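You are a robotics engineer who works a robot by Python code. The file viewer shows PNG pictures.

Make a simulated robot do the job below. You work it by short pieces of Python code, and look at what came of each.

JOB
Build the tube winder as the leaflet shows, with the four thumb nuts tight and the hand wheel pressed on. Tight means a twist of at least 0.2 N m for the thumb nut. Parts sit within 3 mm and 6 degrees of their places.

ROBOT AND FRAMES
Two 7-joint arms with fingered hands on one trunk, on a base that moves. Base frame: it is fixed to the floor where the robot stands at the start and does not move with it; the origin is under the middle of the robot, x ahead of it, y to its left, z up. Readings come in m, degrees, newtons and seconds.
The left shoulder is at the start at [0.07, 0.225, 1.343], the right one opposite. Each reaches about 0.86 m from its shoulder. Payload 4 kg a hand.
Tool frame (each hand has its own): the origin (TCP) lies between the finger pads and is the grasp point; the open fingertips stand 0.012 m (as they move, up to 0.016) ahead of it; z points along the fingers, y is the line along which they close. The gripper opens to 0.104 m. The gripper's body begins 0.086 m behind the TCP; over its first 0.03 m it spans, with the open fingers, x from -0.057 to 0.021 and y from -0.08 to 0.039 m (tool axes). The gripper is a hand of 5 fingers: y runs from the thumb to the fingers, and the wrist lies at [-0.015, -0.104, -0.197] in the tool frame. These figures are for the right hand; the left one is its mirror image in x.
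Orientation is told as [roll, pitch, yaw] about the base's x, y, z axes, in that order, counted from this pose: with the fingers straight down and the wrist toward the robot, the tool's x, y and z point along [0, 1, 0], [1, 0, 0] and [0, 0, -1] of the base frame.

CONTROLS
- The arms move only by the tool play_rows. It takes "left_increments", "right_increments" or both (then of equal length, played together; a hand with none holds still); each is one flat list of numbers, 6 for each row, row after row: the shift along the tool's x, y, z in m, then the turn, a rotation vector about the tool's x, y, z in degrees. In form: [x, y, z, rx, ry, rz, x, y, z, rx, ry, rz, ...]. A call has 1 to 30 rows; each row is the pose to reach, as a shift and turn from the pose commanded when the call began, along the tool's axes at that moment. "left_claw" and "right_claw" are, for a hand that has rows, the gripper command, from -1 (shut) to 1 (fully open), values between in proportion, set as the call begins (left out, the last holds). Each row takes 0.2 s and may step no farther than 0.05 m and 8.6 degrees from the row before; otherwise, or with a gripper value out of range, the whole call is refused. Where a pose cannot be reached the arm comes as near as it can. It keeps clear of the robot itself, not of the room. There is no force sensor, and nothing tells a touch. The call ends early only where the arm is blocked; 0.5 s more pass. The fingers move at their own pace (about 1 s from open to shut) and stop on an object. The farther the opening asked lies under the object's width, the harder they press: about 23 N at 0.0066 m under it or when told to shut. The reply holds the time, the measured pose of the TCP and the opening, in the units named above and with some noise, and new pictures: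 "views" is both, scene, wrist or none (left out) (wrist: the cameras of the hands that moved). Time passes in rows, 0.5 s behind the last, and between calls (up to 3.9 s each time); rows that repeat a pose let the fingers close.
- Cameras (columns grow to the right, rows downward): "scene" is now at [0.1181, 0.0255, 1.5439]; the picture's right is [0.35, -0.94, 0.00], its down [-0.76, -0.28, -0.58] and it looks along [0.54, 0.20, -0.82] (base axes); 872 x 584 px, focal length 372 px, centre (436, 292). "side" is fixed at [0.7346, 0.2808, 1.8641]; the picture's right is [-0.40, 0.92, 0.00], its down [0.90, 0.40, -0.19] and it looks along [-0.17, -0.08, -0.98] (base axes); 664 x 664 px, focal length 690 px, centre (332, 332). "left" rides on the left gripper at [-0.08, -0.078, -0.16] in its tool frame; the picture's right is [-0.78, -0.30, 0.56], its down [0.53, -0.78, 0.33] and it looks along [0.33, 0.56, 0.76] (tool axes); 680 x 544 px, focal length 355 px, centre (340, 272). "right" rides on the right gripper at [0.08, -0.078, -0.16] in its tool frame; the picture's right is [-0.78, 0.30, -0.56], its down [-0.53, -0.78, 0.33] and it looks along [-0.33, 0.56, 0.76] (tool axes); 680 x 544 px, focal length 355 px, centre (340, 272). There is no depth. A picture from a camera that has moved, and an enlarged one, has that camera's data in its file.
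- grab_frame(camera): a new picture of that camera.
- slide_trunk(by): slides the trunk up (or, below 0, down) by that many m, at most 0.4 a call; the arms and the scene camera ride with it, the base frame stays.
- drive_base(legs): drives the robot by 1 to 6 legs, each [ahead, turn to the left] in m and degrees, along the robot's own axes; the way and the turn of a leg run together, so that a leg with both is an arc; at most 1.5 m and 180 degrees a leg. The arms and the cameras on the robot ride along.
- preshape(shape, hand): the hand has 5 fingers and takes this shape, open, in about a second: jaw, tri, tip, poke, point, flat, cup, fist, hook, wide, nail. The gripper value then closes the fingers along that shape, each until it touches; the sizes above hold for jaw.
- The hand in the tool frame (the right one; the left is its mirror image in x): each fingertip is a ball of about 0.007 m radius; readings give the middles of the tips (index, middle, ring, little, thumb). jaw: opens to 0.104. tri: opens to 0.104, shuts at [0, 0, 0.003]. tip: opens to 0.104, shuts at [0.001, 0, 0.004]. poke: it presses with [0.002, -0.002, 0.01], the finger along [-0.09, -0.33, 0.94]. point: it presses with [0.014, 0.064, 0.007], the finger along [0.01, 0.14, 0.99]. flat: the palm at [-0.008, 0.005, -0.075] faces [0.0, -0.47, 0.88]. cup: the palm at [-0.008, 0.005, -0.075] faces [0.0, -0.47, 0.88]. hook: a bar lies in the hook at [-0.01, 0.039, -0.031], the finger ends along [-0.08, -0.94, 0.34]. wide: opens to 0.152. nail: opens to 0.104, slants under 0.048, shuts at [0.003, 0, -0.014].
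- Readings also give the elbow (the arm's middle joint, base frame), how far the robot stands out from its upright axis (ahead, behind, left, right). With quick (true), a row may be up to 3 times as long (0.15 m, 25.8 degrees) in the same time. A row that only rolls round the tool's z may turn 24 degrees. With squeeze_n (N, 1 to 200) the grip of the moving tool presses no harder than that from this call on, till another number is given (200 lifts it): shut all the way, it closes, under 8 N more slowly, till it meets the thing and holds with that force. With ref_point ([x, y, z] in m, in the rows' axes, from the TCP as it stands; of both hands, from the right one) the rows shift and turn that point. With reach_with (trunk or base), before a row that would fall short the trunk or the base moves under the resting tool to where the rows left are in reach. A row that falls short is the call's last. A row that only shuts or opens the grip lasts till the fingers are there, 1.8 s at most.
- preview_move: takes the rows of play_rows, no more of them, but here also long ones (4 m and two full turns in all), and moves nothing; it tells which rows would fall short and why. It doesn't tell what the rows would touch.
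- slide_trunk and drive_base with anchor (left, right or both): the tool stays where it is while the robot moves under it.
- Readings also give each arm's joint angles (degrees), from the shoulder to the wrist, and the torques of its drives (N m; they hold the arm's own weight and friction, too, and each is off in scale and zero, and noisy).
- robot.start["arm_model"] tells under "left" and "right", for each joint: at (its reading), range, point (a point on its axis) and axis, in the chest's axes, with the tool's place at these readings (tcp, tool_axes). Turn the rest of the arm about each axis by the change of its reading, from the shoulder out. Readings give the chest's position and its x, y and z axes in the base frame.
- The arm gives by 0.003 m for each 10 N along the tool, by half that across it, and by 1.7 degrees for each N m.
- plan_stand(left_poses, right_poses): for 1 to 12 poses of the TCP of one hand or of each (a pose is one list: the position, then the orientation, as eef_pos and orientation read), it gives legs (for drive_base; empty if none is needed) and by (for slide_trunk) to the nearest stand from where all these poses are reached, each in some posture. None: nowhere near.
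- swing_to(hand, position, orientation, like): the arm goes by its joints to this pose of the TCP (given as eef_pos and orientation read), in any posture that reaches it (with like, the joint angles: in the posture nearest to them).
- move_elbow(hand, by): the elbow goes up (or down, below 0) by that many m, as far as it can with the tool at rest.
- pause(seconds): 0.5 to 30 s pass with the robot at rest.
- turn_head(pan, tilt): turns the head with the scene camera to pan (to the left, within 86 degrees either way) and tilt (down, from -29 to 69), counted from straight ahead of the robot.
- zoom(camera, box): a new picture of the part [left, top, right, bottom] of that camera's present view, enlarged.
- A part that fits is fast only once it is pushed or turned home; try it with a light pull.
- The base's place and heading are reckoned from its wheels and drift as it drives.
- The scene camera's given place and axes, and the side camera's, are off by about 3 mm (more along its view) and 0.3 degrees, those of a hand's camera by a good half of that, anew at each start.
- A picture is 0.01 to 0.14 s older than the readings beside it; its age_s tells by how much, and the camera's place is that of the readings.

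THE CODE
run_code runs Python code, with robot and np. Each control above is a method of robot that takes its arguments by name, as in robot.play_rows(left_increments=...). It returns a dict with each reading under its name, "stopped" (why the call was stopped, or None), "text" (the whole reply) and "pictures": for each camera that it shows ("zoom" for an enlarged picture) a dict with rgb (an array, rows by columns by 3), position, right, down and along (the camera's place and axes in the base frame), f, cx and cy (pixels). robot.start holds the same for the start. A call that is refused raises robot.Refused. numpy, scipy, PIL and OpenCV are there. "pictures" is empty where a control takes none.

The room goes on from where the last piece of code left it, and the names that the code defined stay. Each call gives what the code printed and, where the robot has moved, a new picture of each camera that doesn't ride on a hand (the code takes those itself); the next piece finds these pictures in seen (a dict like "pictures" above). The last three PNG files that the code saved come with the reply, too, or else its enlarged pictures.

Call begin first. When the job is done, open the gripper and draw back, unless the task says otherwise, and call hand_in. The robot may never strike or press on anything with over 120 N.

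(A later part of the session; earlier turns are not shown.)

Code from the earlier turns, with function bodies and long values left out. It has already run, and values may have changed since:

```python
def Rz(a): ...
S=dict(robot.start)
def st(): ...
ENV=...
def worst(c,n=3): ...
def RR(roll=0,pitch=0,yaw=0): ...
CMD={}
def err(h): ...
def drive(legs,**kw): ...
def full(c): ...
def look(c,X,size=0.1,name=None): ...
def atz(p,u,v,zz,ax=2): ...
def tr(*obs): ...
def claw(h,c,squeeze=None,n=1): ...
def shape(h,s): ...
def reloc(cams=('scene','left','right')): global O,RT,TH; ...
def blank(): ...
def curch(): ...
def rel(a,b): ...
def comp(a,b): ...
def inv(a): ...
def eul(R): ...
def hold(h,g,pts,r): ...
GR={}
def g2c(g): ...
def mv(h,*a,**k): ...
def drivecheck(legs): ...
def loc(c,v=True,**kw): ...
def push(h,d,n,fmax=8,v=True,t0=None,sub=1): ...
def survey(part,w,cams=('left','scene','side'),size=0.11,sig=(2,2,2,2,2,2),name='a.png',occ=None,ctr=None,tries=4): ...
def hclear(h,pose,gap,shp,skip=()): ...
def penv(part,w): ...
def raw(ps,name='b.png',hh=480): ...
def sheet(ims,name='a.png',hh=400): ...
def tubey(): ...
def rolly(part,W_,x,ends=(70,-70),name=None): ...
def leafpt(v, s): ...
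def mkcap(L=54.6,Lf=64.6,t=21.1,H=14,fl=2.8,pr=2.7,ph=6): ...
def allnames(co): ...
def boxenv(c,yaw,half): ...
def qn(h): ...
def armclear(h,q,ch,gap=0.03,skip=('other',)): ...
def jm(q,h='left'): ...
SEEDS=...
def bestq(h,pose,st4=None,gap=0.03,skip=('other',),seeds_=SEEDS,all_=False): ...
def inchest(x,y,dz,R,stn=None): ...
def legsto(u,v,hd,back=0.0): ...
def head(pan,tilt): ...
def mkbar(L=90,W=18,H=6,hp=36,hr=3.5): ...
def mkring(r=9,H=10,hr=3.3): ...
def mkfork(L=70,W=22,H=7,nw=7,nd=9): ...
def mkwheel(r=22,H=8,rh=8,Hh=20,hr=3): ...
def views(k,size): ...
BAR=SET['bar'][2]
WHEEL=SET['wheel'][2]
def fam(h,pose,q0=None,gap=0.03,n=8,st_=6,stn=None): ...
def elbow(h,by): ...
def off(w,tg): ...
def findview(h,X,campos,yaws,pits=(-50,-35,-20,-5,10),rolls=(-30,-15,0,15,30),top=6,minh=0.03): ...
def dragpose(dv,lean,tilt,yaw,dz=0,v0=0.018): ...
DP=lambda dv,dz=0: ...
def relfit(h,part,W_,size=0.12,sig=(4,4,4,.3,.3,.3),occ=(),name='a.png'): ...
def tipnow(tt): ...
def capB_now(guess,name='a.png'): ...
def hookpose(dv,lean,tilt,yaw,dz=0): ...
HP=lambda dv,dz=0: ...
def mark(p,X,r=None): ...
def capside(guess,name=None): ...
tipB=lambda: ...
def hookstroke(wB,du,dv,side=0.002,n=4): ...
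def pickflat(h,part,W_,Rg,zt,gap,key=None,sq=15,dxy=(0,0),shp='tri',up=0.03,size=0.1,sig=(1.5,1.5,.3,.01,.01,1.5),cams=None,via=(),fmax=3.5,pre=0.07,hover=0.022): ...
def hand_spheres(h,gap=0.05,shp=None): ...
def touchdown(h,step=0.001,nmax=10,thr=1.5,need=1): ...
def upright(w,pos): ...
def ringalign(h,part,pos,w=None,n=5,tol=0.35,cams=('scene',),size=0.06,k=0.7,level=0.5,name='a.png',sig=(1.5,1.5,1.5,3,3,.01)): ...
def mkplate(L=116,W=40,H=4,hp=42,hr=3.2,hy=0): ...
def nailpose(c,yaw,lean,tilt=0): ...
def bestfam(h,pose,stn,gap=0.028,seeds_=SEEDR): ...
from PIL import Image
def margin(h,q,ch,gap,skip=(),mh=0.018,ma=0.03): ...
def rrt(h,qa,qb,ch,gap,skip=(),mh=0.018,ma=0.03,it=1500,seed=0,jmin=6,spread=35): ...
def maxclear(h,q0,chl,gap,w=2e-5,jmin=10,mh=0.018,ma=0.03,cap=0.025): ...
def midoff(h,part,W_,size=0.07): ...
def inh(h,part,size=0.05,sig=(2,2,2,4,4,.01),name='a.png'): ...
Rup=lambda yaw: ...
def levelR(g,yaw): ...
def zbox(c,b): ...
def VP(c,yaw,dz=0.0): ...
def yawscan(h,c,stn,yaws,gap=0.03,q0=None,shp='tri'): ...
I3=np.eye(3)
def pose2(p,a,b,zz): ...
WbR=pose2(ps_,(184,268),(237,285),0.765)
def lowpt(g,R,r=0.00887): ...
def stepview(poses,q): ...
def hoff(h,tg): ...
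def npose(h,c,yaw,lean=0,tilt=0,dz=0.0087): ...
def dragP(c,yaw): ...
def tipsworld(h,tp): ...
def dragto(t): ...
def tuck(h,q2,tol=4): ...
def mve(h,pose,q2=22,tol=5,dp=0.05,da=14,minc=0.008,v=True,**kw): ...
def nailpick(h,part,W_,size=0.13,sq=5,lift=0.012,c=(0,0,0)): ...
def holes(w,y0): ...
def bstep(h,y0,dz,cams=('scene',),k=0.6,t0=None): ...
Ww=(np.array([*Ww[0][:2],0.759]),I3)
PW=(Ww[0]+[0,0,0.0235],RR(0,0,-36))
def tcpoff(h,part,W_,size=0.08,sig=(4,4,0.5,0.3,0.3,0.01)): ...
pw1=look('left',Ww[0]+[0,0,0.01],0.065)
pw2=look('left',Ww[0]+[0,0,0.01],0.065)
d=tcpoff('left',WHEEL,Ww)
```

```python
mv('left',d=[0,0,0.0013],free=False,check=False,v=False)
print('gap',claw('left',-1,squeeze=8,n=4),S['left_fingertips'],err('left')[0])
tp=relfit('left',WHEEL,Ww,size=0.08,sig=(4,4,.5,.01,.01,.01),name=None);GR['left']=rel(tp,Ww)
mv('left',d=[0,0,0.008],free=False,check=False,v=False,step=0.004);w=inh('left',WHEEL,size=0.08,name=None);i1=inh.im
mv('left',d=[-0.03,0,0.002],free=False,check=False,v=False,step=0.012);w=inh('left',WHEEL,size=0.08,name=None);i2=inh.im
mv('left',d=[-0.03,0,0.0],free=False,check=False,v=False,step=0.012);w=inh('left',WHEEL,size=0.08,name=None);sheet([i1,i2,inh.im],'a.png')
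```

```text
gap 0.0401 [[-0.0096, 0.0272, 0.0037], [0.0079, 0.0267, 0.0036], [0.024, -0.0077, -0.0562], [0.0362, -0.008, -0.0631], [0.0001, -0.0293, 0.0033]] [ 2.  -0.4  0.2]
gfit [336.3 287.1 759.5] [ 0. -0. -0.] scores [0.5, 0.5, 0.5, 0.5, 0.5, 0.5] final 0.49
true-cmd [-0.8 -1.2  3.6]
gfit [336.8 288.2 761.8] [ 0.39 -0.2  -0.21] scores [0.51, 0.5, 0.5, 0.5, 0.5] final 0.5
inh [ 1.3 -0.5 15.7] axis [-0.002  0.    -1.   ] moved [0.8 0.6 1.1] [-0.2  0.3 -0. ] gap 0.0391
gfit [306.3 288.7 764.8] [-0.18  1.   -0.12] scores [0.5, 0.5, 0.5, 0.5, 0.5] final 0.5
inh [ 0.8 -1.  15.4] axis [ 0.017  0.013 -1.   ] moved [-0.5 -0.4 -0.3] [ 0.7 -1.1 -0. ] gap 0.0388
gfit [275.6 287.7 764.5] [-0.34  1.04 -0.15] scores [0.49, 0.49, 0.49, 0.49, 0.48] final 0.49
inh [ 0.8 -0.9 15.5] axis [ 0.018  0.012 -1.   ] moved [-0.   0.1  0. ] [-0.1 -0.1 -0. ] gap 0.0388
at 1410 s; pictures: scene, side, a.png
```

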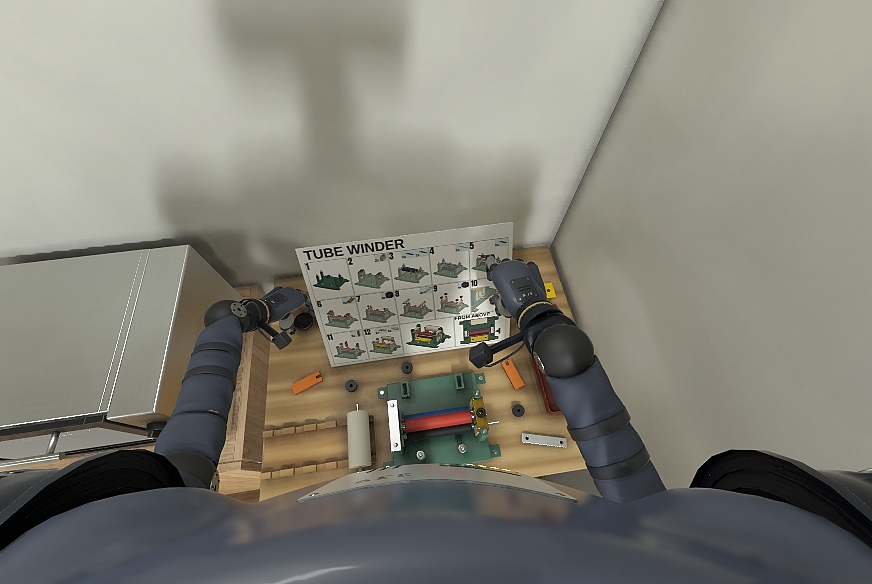

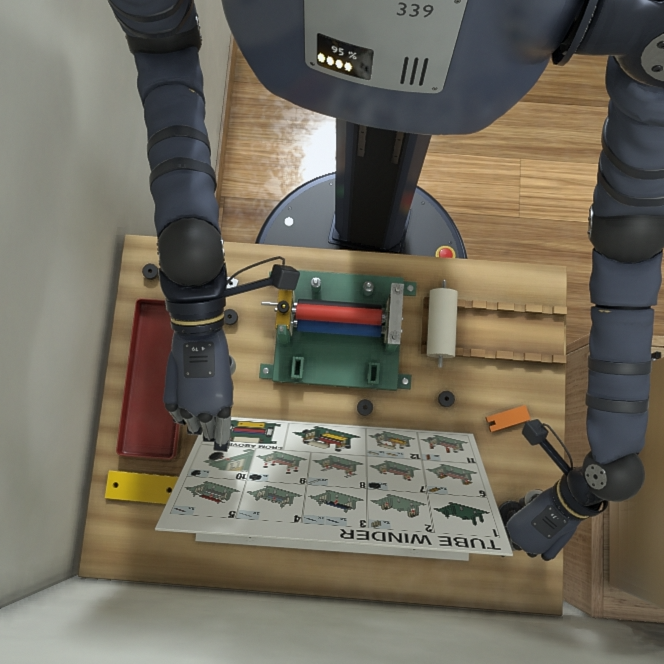

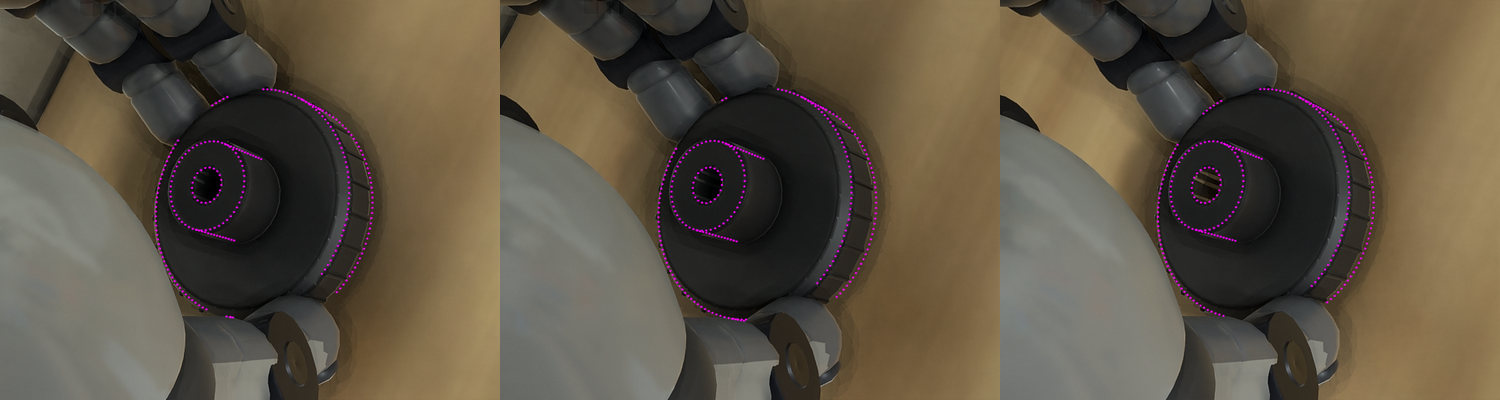

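```python
for zz in (1.41,1.36):
  for yaw in (-30,0,20):
    pose=(np.array([0.19,0.29,0.773]),RR(0,0,yaw));print(zz,yaw,worst(hclear('left',pose,0.06,'tri',('table','other')),2),bestfam('left',pose,(-0.37,0.11,zz,5),seeds_=SEEDS))
mv('left',d=[-0.08,0.003,0.0],free=False,check=False,v=True,step=0.012);w=inh('left',WHEEL,size=0.08)
```

```text
1.41 -30 [(0.0242, 'orangeL', 19), (0.034, 'leaf', 21)] (51, [26, 7, -25, 41, 44, -32, -41], (0.036, 'oven', 'fore4'))
1.41 0 [(0.013, 'orangeL', 19), (0.0413, 'leaf', 11)] (65, [38, 17, -79, 49, 9, -30, 68], (0.056, 'oven', 'fore4'))
1.41 20 [(0.0105, 'orangeL', 19), (0.0448, 'leaf', 17)] (65, [34, 11, -68, 47, -2, -44, 82], (0.051, 'torso', 'up3'))
1.36 -30 [(0.0242, 'orangeL', 19), (0.034, 'leaf', 21)] (44, [21, 7, -19, 58, 33, -44, -33], (0.029, 'oven', 'fore4'))
1.36 0 [(0.013, 'orangeL', 19), (0.0413, 'leaf', 11)] (65, [25, 16, -47, 64, 6, -42, 41], (0.05, 'oven', 'fore4'))
1.36 20 [(0.0105, 'orangeL', 19), (0.0448, 'leaf', 17)] (65, [34, 17, -66, 63, 1, -54, 78], (0.06, 'oven', 'fore3'))
left [0.1951 0.2905 0.7801] [  0.  -0. -36.] err [ 1.7 -1.   0.9] [ 0.06 -0.05 -0.05] gap 0.0388 q [-10  15   9  80  49 -46 -57] [(0.011, 'table', 'hand26'), (0.032, 'leaf', 'hand21')]
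gfit [196.  290.  764.4] [-0.94  1.1  -0.07] scores [0.5, 0.5, 0.5, 0.5, 0.48] final 0.5
inh [ 0.5 -0.9 15.1] axis [ 0.028  0.007 -1.   ] moved [-0.4 -0.  -0.4] [-0.3 -0.5 -0. ] gap 0.0388
at 1412 s; pictures: scene, side, a.png
```

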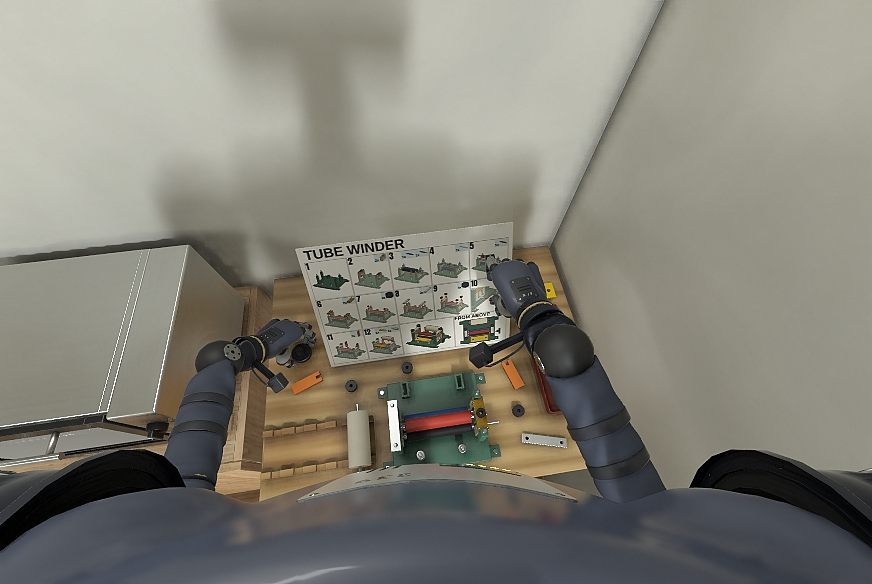

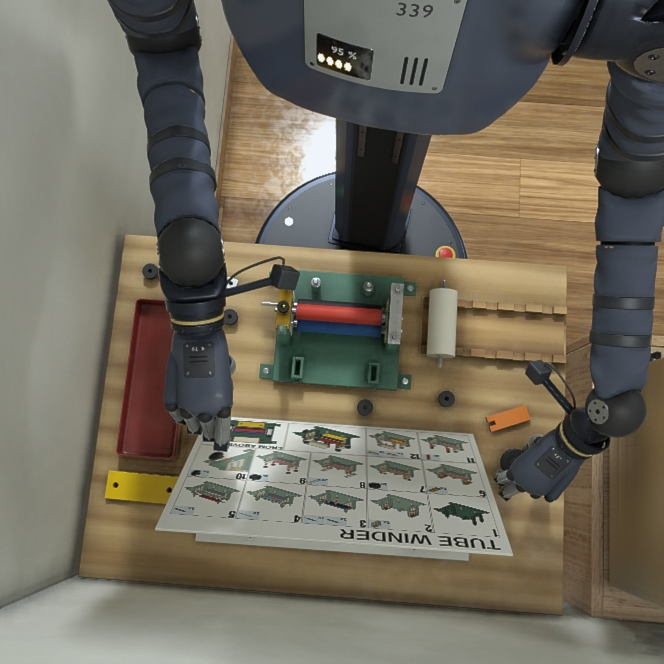

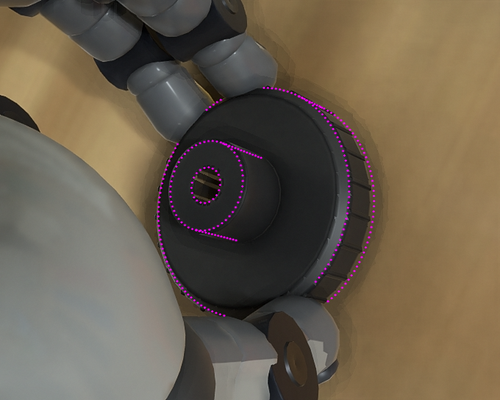

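```python
ok=push('left',[0,0,-0.007],4,fmax=3,v=False);claw('left',g2c(0.058),n=3)
mv('left',d=[0,0,0.05],step=0.012)
Ww=survey(WHEEL,(np.array([0.196,0.29,0.759]),I3),cams=('left',),size=0.08,sig=(3,3,.3,.01,.01,.01),name=None,occ=[]);pwh=survey.pics[0];Ww=(np.array([*Ww[0][:2],0.759]),I3);ENV['wheel']=penv(WHEEL,Ww)
claw('left',g2c(0.034),n=2)
mve('left',(np.array([0.13,0.25,0.90]),RR(0,-5,-30)),q2=22,tol=8,dp=0.1)
mve('left',(np.array([0.12,0.12,1.0]),RR(0,-15,-28)),q2=25,tol=8,dp=0.1)
Ww=survey(WHEEL,Ww,cams=('scene','side'),size=0.08,sig=(3,3,.3,.01,.01,.01));Ww=(np.array([*Ww[0][:2],0.759]),I3)
L=legsto(-0.37,0.11,5);print(L,drivecheck(L))
```

```text
left [0.195  0.2904 0.8231] [  0.  -0. -36.] err [-0.3 -1.6  0. ] [ 0.06 -0.05 -0.15] gap 0.0576 q [-13  16  10  90  46 -52 -50] [(0.027, 'leaf', 'hand22'), (0.041, 'oven', 'hand0')]
gfit [193.8 289.7 758.9] [0. 0. 0.] scores [0.5, 0.5, 0.5, 0.5] final 0.51
left [0.13   0.2499 0.9   ] [ -0.  -5. -30.] q [-31.  19.   6. 116.  37. -46. -27.] (0.054, 'torso', 'up3') [(0.0537, 'leaf', 31), (0.1074, 'oven', 1)] err [ 0.4 -0.5 -0.8]
left [0.12   0.12   0.9999] [ -0. -15. -28.] q [-29.  23. -18. 135.   0. -48.  13.] (0.045, 'torso', 'fore4') [(0.1164, 'leaf', 31), (0.1204, 'gus', 31)] err [-0.1  0.  -1.6]
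gfit [194.1 290.  758.9] [ 0. -0.  0.] scores [0.71, 0.71, 0.71, 0.71] final 0.7
ends [-0.37    0.11    1.4081] 5.0 {'left': (0.11, 'leaf', 'hand31'), 'right': (0.048, 'rwall', 'hand43')}
[[0.0, -22.76], [-0.147, 0.0], [0.0, 35.77]] 0.048
at 1427 s; pictures: scene, side, a.png
```

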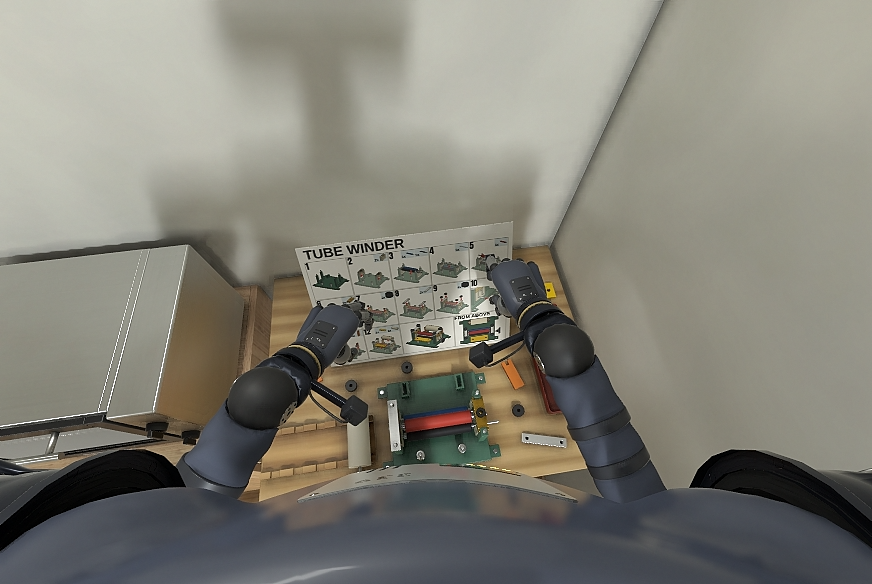

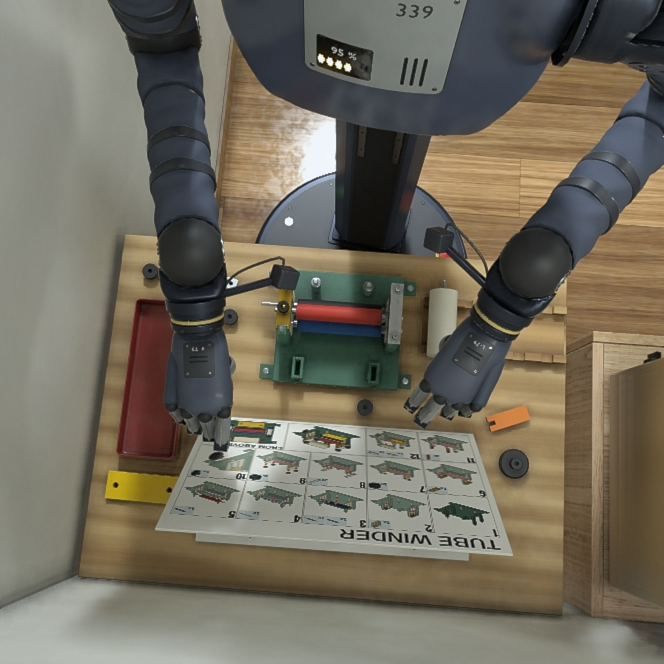

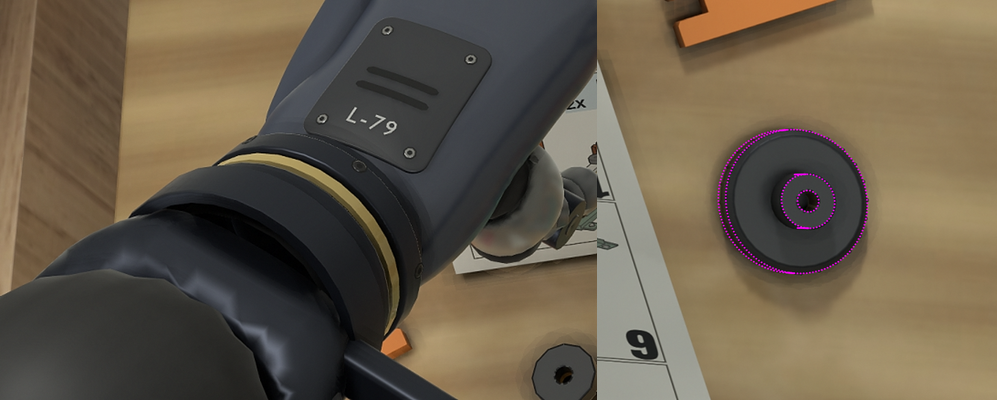

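```python
ENV['wheel']=penv(WHEEL,Ww)
drive(L);head(-15,58);reloc(('scene',));reloc(('scene',));st();blank()
```

```text
t 1433.7 chest [-0.3715  0.1104  1.4078] head 5.22 stopped None
left [-0.0381  0.2777  0.9992] [ -0.2 -15.  -14.4] gap 0.0333 tri q [-29.0, 23.0, -18.2, 134.8, 0.3, -48.3, 12.5] elb [-0.467  0.454  1.13 ]
right [0.077  0.0489 1.0083] [ -0.1 -24.8  20.3] gap 0.0245 nail q [-17.1, 11.3, -20.1, 123.3, -6.7, -42.4, 12.2] elb [-0.35 -0.17  1.09]
drive stopped: None
scene 94 dp [ 1.4 -0.9  0.4] dr [-0.01  0.05 -0.3 ] 0.03
reloc yaw -0.299 t [ 0.8 -2.2  0. ]
scene 94 dp [0.  0.  0.5] dr [-0.01  0.05 -0.  ] 0.03
reloc yaw -0.0 t [ 0. -0.  0.]
t 1434.8 chest [-0.37    0.1102  1.4078] head 4.92 stopped None
left [-0.0358  0.2757  0.9992] [ -0.2 -15.  -14.7] gap 0.0333 tri q [-29.0, 23.0, -18.2, 134.8, 0.3, -48.3, 12.5] elb [-0.464  0.454  1.13 ]
right [0.0781 0.0463 1.0083] [ -0.1 -24.8  20. ] gap 0.0245 nail q [-17.1, 11.3, -20.1, 123.3, -6.8, -42.4, 12.2] elb [-0.35 -0.17  1.09]
at 1435 s; pictures: scene, side, a.png
```

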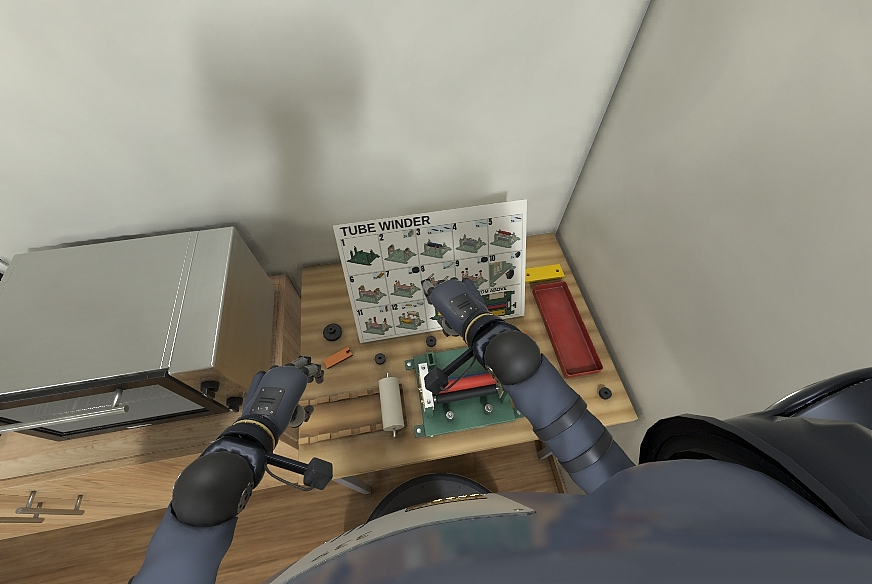

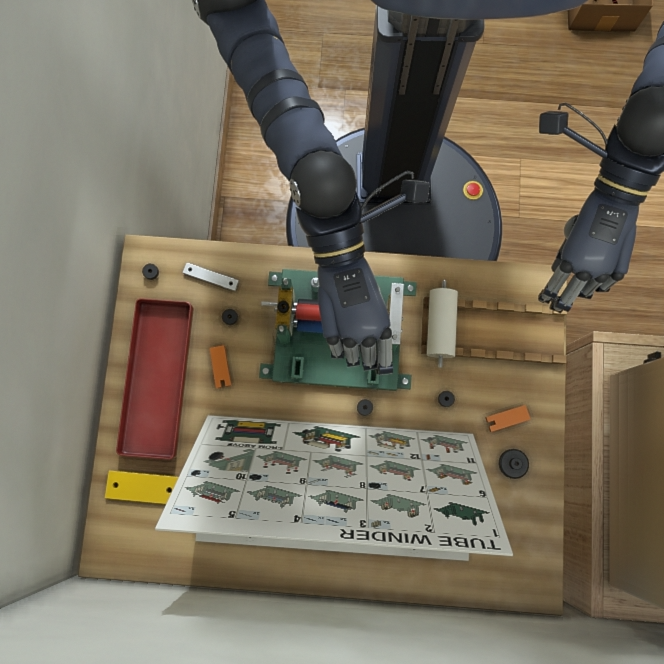

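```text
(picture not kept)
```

```python
WbR=survey(BAR,WbR,cams=('side',),size=0.13,sig=(3,3,.3,.01,.01,3));WbR=(np.array([*WbR[0][:2],0.759]),WbR[1]);yb=eul(WbR[1])[2]
fb=ENV.pop('barR');PG=npose('right',WbR[0],yb-90)
print(worst(hclear('right',PG,0.028,'nail',('table','other')),4),bestfam('right',PG,curch()))
fam('right',PG,np.array([-30,20,0,90,0,-30,30.]),n=4)
ENV['barR']=penv(BAR,WbR)
```

```text
gfit [ -68.6 -216.2  759. ] [-0.   -0.   75.17] scores [0.86, 0.86, 0.86, 0.86] final 0.85
[(-0.0004, 'tray', 24), (0.0317, 'nutR2', 43), (0.0382, 'nutR1', 24), (0.0699, 'postR', 3)] (65, [-33, 19, -1, 90, -12, -25, 44], (0.053, 'torso', 'up3'))
-3 [-32, 8, 10, 90, 2, -24, 18] elb [-0.432 -0.173  1.121] (0.026, 'torso', 'up3')
-2 [-32, 10, 8, 90, -1, -24, 23] elb [-0.431 -0.183  1.123] (0.031, 'torso', 'up3')
-1 [-32, 12, 6, 90, -3, -24, 28] elb [-0.431 -0.193  1.125] (0.036, 'torso', 'up3')
0 [-33, 14, 4, 90, -6, -24, 33] elb [-0.429 -0.202  1.128] (0.041, 'torso', 'up3')
1 [-33, 16, 2, 90, -8, -25, 37] elb [-0.427 -0.212  1.13 ] (0.046, 'torso', 'up3')
2 [-33, 18, 0, 90, -11, -25, 42] elb [-0.425 -0.221  1.133] (0.05, 'torso', 'up3')
3 [-33, 20, -2, 90, -13, -25, 47] elb [-0.422 -0.231  1.135] (0.055, 'torso', 'up3')
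at 1435 s; pictures: a.png
```

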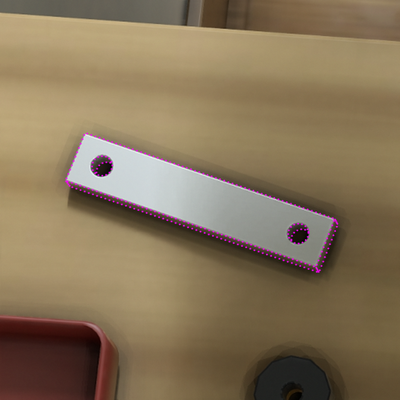

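```python
mv('right',np.array([0.03,-0.02,1.0]),RR(0,-15,10))
loc('scene',v=False)
ps=[look(c,np.array([-0.03,-0.27,0.77]),0.16) for c in('scene','side')]
def boxpts(lo,hi,n=30):
    out=[]
    for zz in(lo[2],hi[2]):
        for a,b in(((lo[0],lo[1]),(hi[0],lo[1])),((hi[0],lo[1]),(hi[0],hi[1])),((hi[0],hi[1]),(lo[0],hi[1])),((lo[0],hi[1]),(lo[0],lo[1]))):
            out+=[[*(np.array(a)+(np.array(b)-a)*t),zz] for t in np.linspace(0,1,n)]
    return np.array(out)
ft=ENV['tray'];print([round(float(ft(np.array([x]))[0]),4) for x in([-0.1,-0.28,0.765],[0.1,-0.2,0.765],[0.1,-0.28,0.85],[0.3,-0.28,0.765],[0.1,-0.37,0.765])])
Image.fromarray(ps[0]['rgb']).save('a.png');Image.fromarray(ps[1]['rgb']).save('b.png')
```

```text
right [ 0.03   -0.0189  0.9999] [ -0.1 -15.1   9.9] err [-0.1  2.2 -0.1] [-0.06 -0.21 -0.19] gap 0.0245 q [-26  12 -14 132  -9 -54  17] [(0.137, 'rwall', 'up6'), (0.14, 'postR', 'hand19')]
[0.07, 0.032, 0.065, 0.055, 0.035]
at 1436 s; pictures: scene, side, a.png, b.png
```

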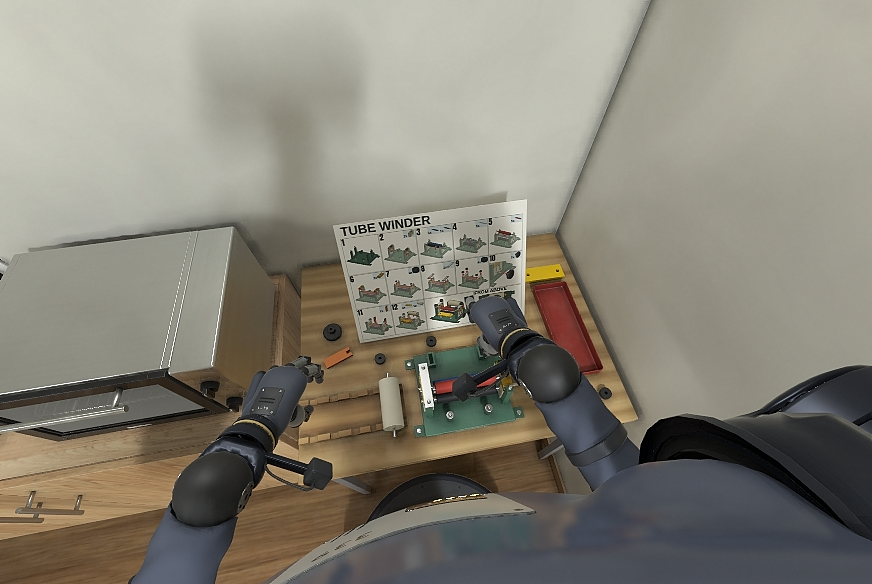

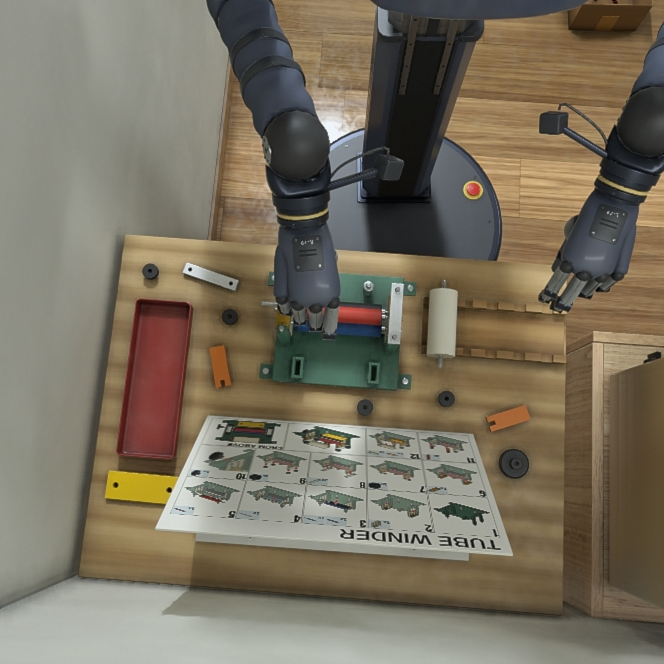

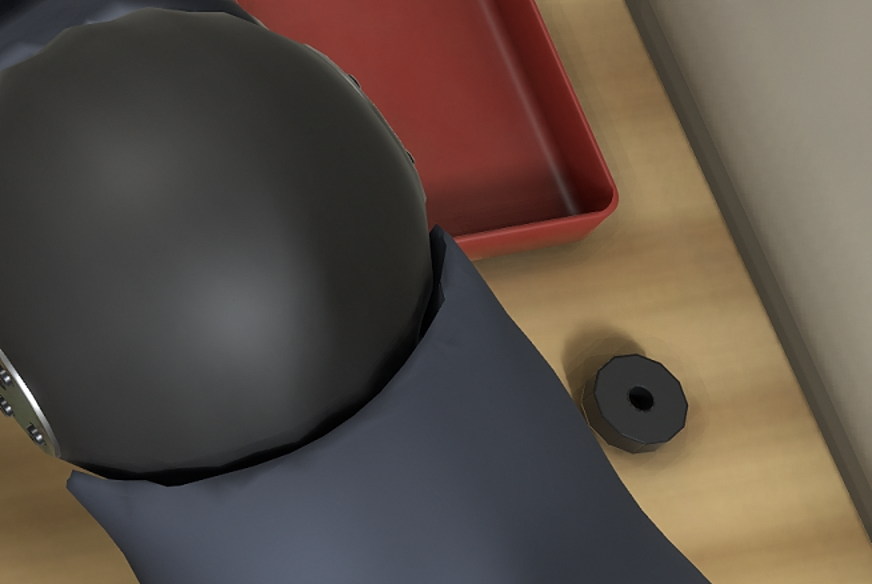

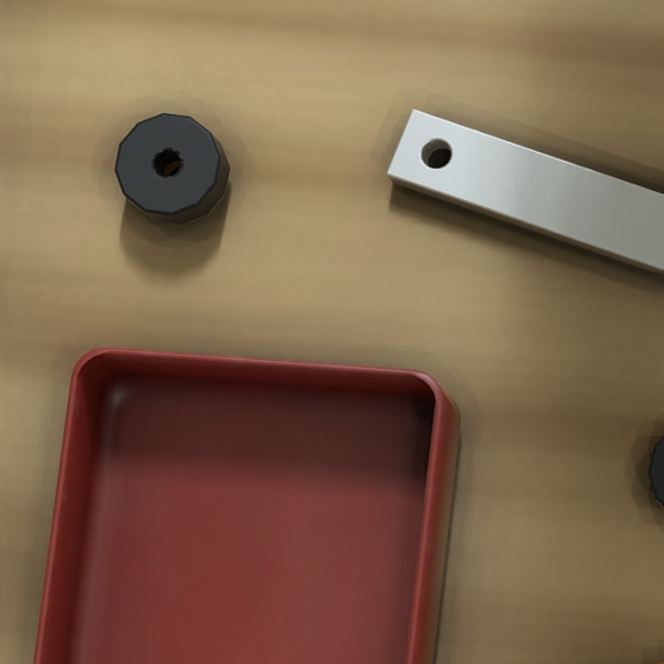

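```python
X_=tr((ps[0],619,200),(ps[1],75,363));print(X_)
zt=X_[0][2] if isinstance(X_,tuple) else X_[2]
pf=full('side')
for uv in ((100,348),(420,371),(444,400),(73,375)):print(uv,atz(ps[1],*uv,zt).round(4))
p2=look('side',np.array([0.245,-0.28,0.77]),0.16);Image.fromarray(p2['rgb']).save('b.png')
p3=look('scene',np.array([0.245,-0.28,0.77]),0.16);Image.fromarray(p3['rgb']).save('a.png')
```

```text
(array([-0.0151, -0.3278,  0.7811]), [0.1, 0.1])
(100, 348) [-0.0193 -0.3225  0.7811]
(420, 371) [-0.0198 -0.2452  0.7811]
(444, 400) [-0.0132 -0.2386  0.7811]
(73, 375) [-0.0122 -0.328   0.7811]
at 1436 s; pictures: b.png, a.png
```

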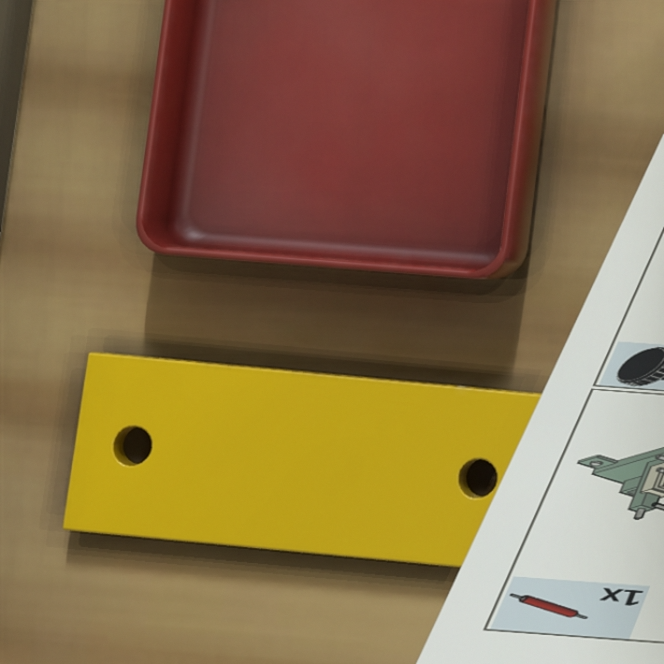

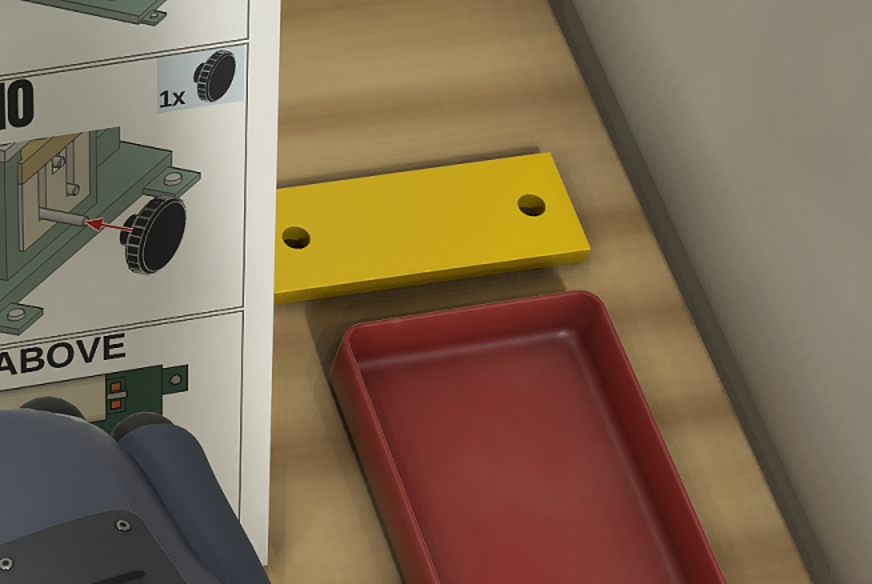

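```python
a1,a2=atz(p2,160,253,0.781),atz(p2,490,277,0.781);print(a1,a2,atz(p2,137,215,0.781),atz(p2,520,250,0.781))
uf=max(a1[0],a2[0])+0.001
ENV['tray']=boxenv([(uf-0.0205)/2,-0.2835,0.7705],0,[(uf+0.0205)/2,0.0465,0.0115])
fb=ENV.pop('barR');print(worst(hclear('right',PG,0.028,'nail',('table','other')),3))
claw('right',g2c(0.028),n=3)
mve('right',(np.array([-0.05,-0.20,0.90]),PG[1]),q2=18,dp=0.1)
mve('right',(PG[0]+[0,0,0.03],PG[1]),q2=18,dp=0.1)
mv('right',PG[0]+[0,0,0.014],PG[1],step=0.01)
d=midoff('right',BAR,WbR,size=0.13)
```

```text
[ 0.2301 -0.3205  0.781 ] [ 0.2294 -0.241   0.781 ] [ 0.2216 -0.3272  0.781 ] [ 0.2225 -0.2347  0.781 ]
[(0.0086, 'tray', 25), (0.0317, 'nutR2', 43), (0.0382, 'nutR1', 24)]
right [-0.0499 -0.1999  0.9   ] [  0.1   0.  -14.9] q [-40.  16.   8. 122.   1. -50.  28.] (0.047, 'torso', 'up3') [(0.1024, 'postR', 19), (0.1172, 'rwall', 13)] err [ 0.5  0.4 -0. ]
right [-0.0696 -0.219   0.7831] [  0.    0.  -14.8] q [-35.  13.   7.  98.  -2. -29.  28.] (0.039, 'torso', 'up3') [(0.0234, 'tray', 24), (0.0321, 'table', 26)] err [-1.4  0.7 -0.4]
right [-0.0693 -0.219   0.7672] [  0.    0.  -14.8] err [ 0.3  0.5 -0.1] [ 0.24  0.14 -0.13] gap 0.0266 q [-34  13   6  94  -2 -27  27] [(0.012, 'tray', 'hand24'), (0.017, 'table', 'hand26')]
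gfit [ -70.1 -216.5  758.4] [-0.07  0.04 75.17] scores [0.71, 0.7, 0.7, 0.7, 0.7, 0.7] final 0.7
true-cmd [-0.2  0.5 -0.4]
mid-part [-0.7 -0.7 21.9] tool [ -0.8  -0.5 -21.9] [ 0.3  0.5 -0.1]
at 1443 s; pictures: scene, side, a.png
```

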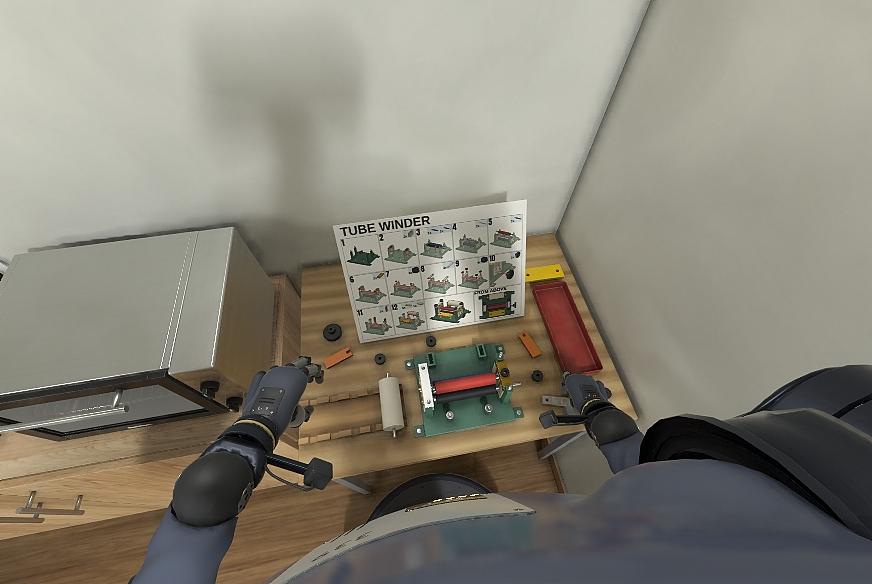

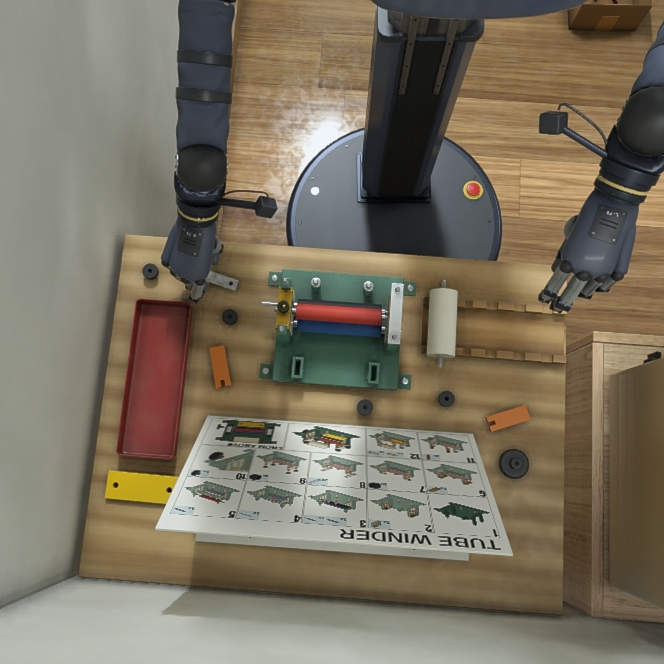

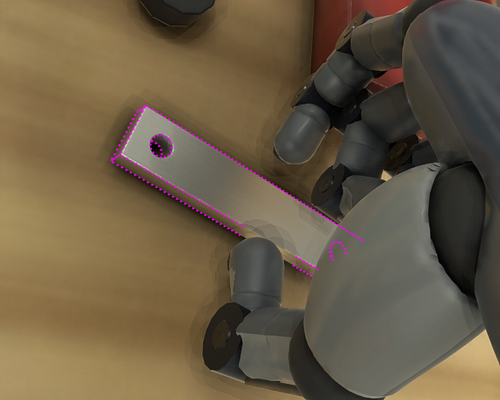

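```python
w=nailpick('right',BAR,WbR)
for k in range(2):
    mv('right',d=[0,0.012,0.006],free=False,check=False,v=False,step=0.012);mv('right',d=[0,-0.012,-0.006],free=False,check=False,v=False,step=0.012)
    w=inh('right',BAR,size=0.13,sig=(1.5,1.5,1.5,4,4,3))
print(np.array(S['right_fingertips'])[[0,4]])
```

```text
gfit [ -70.1 -216.6  758.4] [-0.13  0.05 75.17] scores [0.71, 0.71, 0.71, 0.7, 0.7, 0.7] final 0.7
true-cmd [-0.2  0.5 -0.4]
mid-part [-0.7 -0.7 21.9] tool [ -0.8  -0.6 -21.9] [ 0.3  0.5 -0.1]
gfit [ -69.7 -216.   758.6] [-0.03 -0.01 75.17] scores [0.69, 0.69, 0.69, 0.69, 0.69, 0.69] final 0.69
true-cmd [-1.3 -0.1 -0.2]
mid-part [-1.  -0.6 13.6] tool [ -0.8  -0.9 -13.6] [-0.8 -0.9  0.6]
1.7 [-0.0, 0.0, 0.0] [1.0, -1.1, 1.6]
3.5 [-0.1, 0.2, 0.1] [1.7, -0.5, 2.1]
5.2 [0.8, -1.3, -0.6] [-0.3, -0.2, 0.6]
6.9 [3.8, -1.6, -1.2] [-0.4, -0.0, 1.9]
8.6 [2.5, -1.8, 1.8] [0.7, -0.6, 3.7]
gfit [ -69.5 -216.7  758.8] [-0.12 -0.05 75.17] scores [0.73, 0.73, 0.73, 0.73, 0.73, 0.73] final 0.72
true-cmd [-0.6  0.3  3.3]
mid-part [-0.3 -0.4  8.5] tool [-0.5 -0.2 -8.5] [ 0.7 -0.6  3.7]
gap 0.014 [[0.003, 0.0143, -0.0133], [0.0036, -0.0158, -0.0143]] [ 1.1 -0.7  0.3]
gfit [ -71.8 -215.   758.6] [-0.    0.   74.17] scores [0.81, 0.81, 0.81, 0.81, 0.81, 0.81] final 0.81
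true-cmd [ 1.1 -1.4  0.7]
gfit [ -68.7 -215.8  768.7] [ 1.55 -0.03 74.36] scores [0.83, 0.83, 0.83, 0.83, 0.83] final 0.83
inh [ 3.1 -1.6 -4.9] axis [-0.001  0.026 -1.   ] moved [-0.1  0.4  1.1] [1.6 0.1 0.8] gap 0.0136
gfit [ -68.3 -216.1  767.8] [ 1.36 -0.08 74.37] scores [0.81, 0.81, 0.8, 0.8, 0.8] final 0.79
inh [ 2.9 -1.2 -4.1] axis [-0.001  0.022 -1.   ] moved [-0.2  0.4  0.8] [-0.2  0.  -0. ] gap 0.0136
gfit [ -70.  -215.9  767.1] [ 1.39  0.04 75.27] scores [0.83, 0.82, 0.82, 0.82, 0.82] final 0.82
inh [ 2.4 -1.1 -3.6] axis [ 0.003  0.023 -1.   ] moved [-0.6  0.   0.5] [ 0.1 -0.2 -0.9] gap 0.013
[[ 0.0034  0.014  -0.0125]
 [ 0.0021 -0.0157 -0.0149]]
at 1453 s; pictures: scene, side, a.png
```

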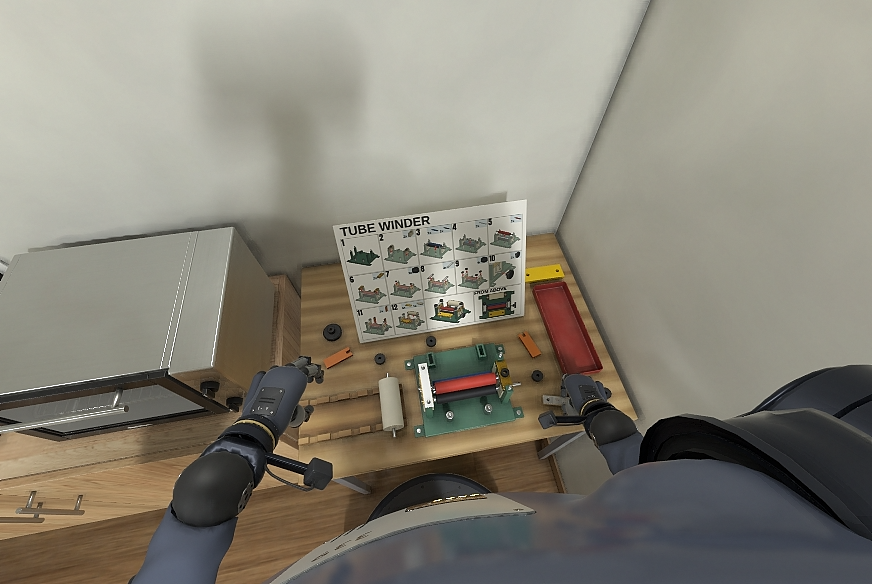

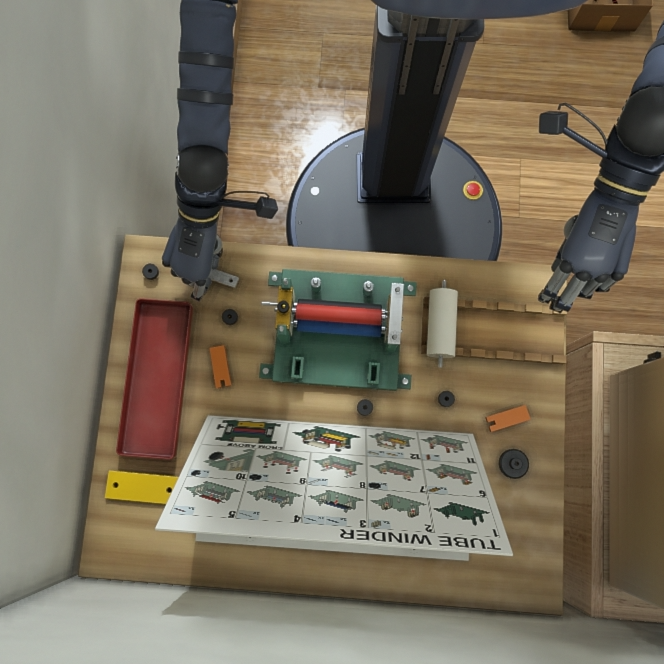

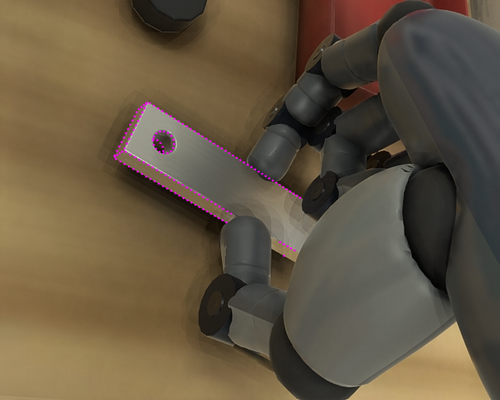

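```python
g0=GR['right'];mv('right',d=[0,0.012,0.006],free=False,check=False,v=False,step=0.012);mv('right',d=[0,0,0.02],free=False,check=False,v=False,step=0.01)
w=inh('right',BAR,size=0.13,sig=(1.5,1.5,1.5,4,4,3),name=None);ims=[inh.im]
assert GR['right'][0][2]-g0[0][2]<0.0006 and S['right_finger_gap']>0.012
hold('right',GR['right'],[[-40,0,3],[-20,0,3],[20,0,3],[40,0,3]],9)
for pos,yaw in (((-0.04,-0.19,0.83),95),((-0.02,-0.14,0.895),135),((-0.008,-0.095,0.895),178)):
    P_=comp((np.array(pos),Rz(yaw)),inv(GR['right']));mve('right',P_,q2=19,tol=6,dp=0.2,da=15,step=0.012,astep=3)
    w=inh('right',BAR,size=0.13,sig=(1,1,1,3,3,3),name=None);ims.append(inh.im)
    if S['right_finger_gap']<0.011:break
sheet(ims,'a.png',hh=380)
```

```text
gfit [ -68.  -204.4  795.3] [ 1.43 -0.06 75.28] scores [0.79, 0.79, 0.79, 0.79, 0.79] final 0.78
inh [ 2.3 -0.8 -3. ] axis [-0.     0.024 -1.   ] moved [-0.1  0.3  0.6] [ 0.1  0.2 -0.1] gap 0.013
right [-0.0389 -0.1923  0.8269] [-0.  -1.4  4.6] q [-35.  23.   3. 105.  18. -32.   7.] (0.065, 'torso', 'up3') [(0.0615, 'nutR1', 26), (0.0687, 'black', 26)] err [-0.4  0.1  1. ]
gfit [ -39.3 -189.4  829.8] [ 0.06  0.27 95.02] scores [0.76, 0.76, 0.76, 0.76, 0.76] final 0.75
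inh [ 2.2 -0.7 -3. ] axis [ 0.005  0.021 -1.   ] moved [-0.1  0.1  0. ] [-0.2 -0.3  0. ] gap 0.0129
right [-0.0181 -0.1409  0.892 ] [ 0.3 -1.2 44.7] q [-27.  20.  11. 111.  52. -60. -51.] (0.058, 'torso', 'up3') [(0.0429, 'postR', 26), (0.0573, 'spR', 26)] err [-1.   0.8  0.3]
gfit [ -20.9 -137.9  895.9] [  0.56  -0.13 134.14] scores [0.74, 0.74, 0.74, 0.74, 0.74] final 0.73
inh [ 2.3 -1.3 -2.8] axis [ 0.004  0.03  -1.   ] moved [ 0.1 -0.6  0.2] [0.5 0.1 1.1] gap 0.0131
right [-0.0056 -0.0937  0.8922] [ 0.2 -1.7 88.8] q [ -9.  20.   3. 100.  59. -87. -84.] (0.058, 'torso', 'up3') [(0.0277, 'postR', 26), (0.0467, 'spR', 26)] err [-1.4  0.4 -0.1]
gfit [ -8.  -93.3 894.1] [  0.92  -0.03 177.26] scores [0.82, 0.81, 0.81, 0.81, 0.81] final 0.8
inh [ 2.3 -1.1 -3. ] axis [ 0.002  0.049 -0.999] moved [ 0.   0.3 -0.2] [1.1 0.  0.7] gap 0.0134
at 1472 s; pictures: scene, side, a.png
```

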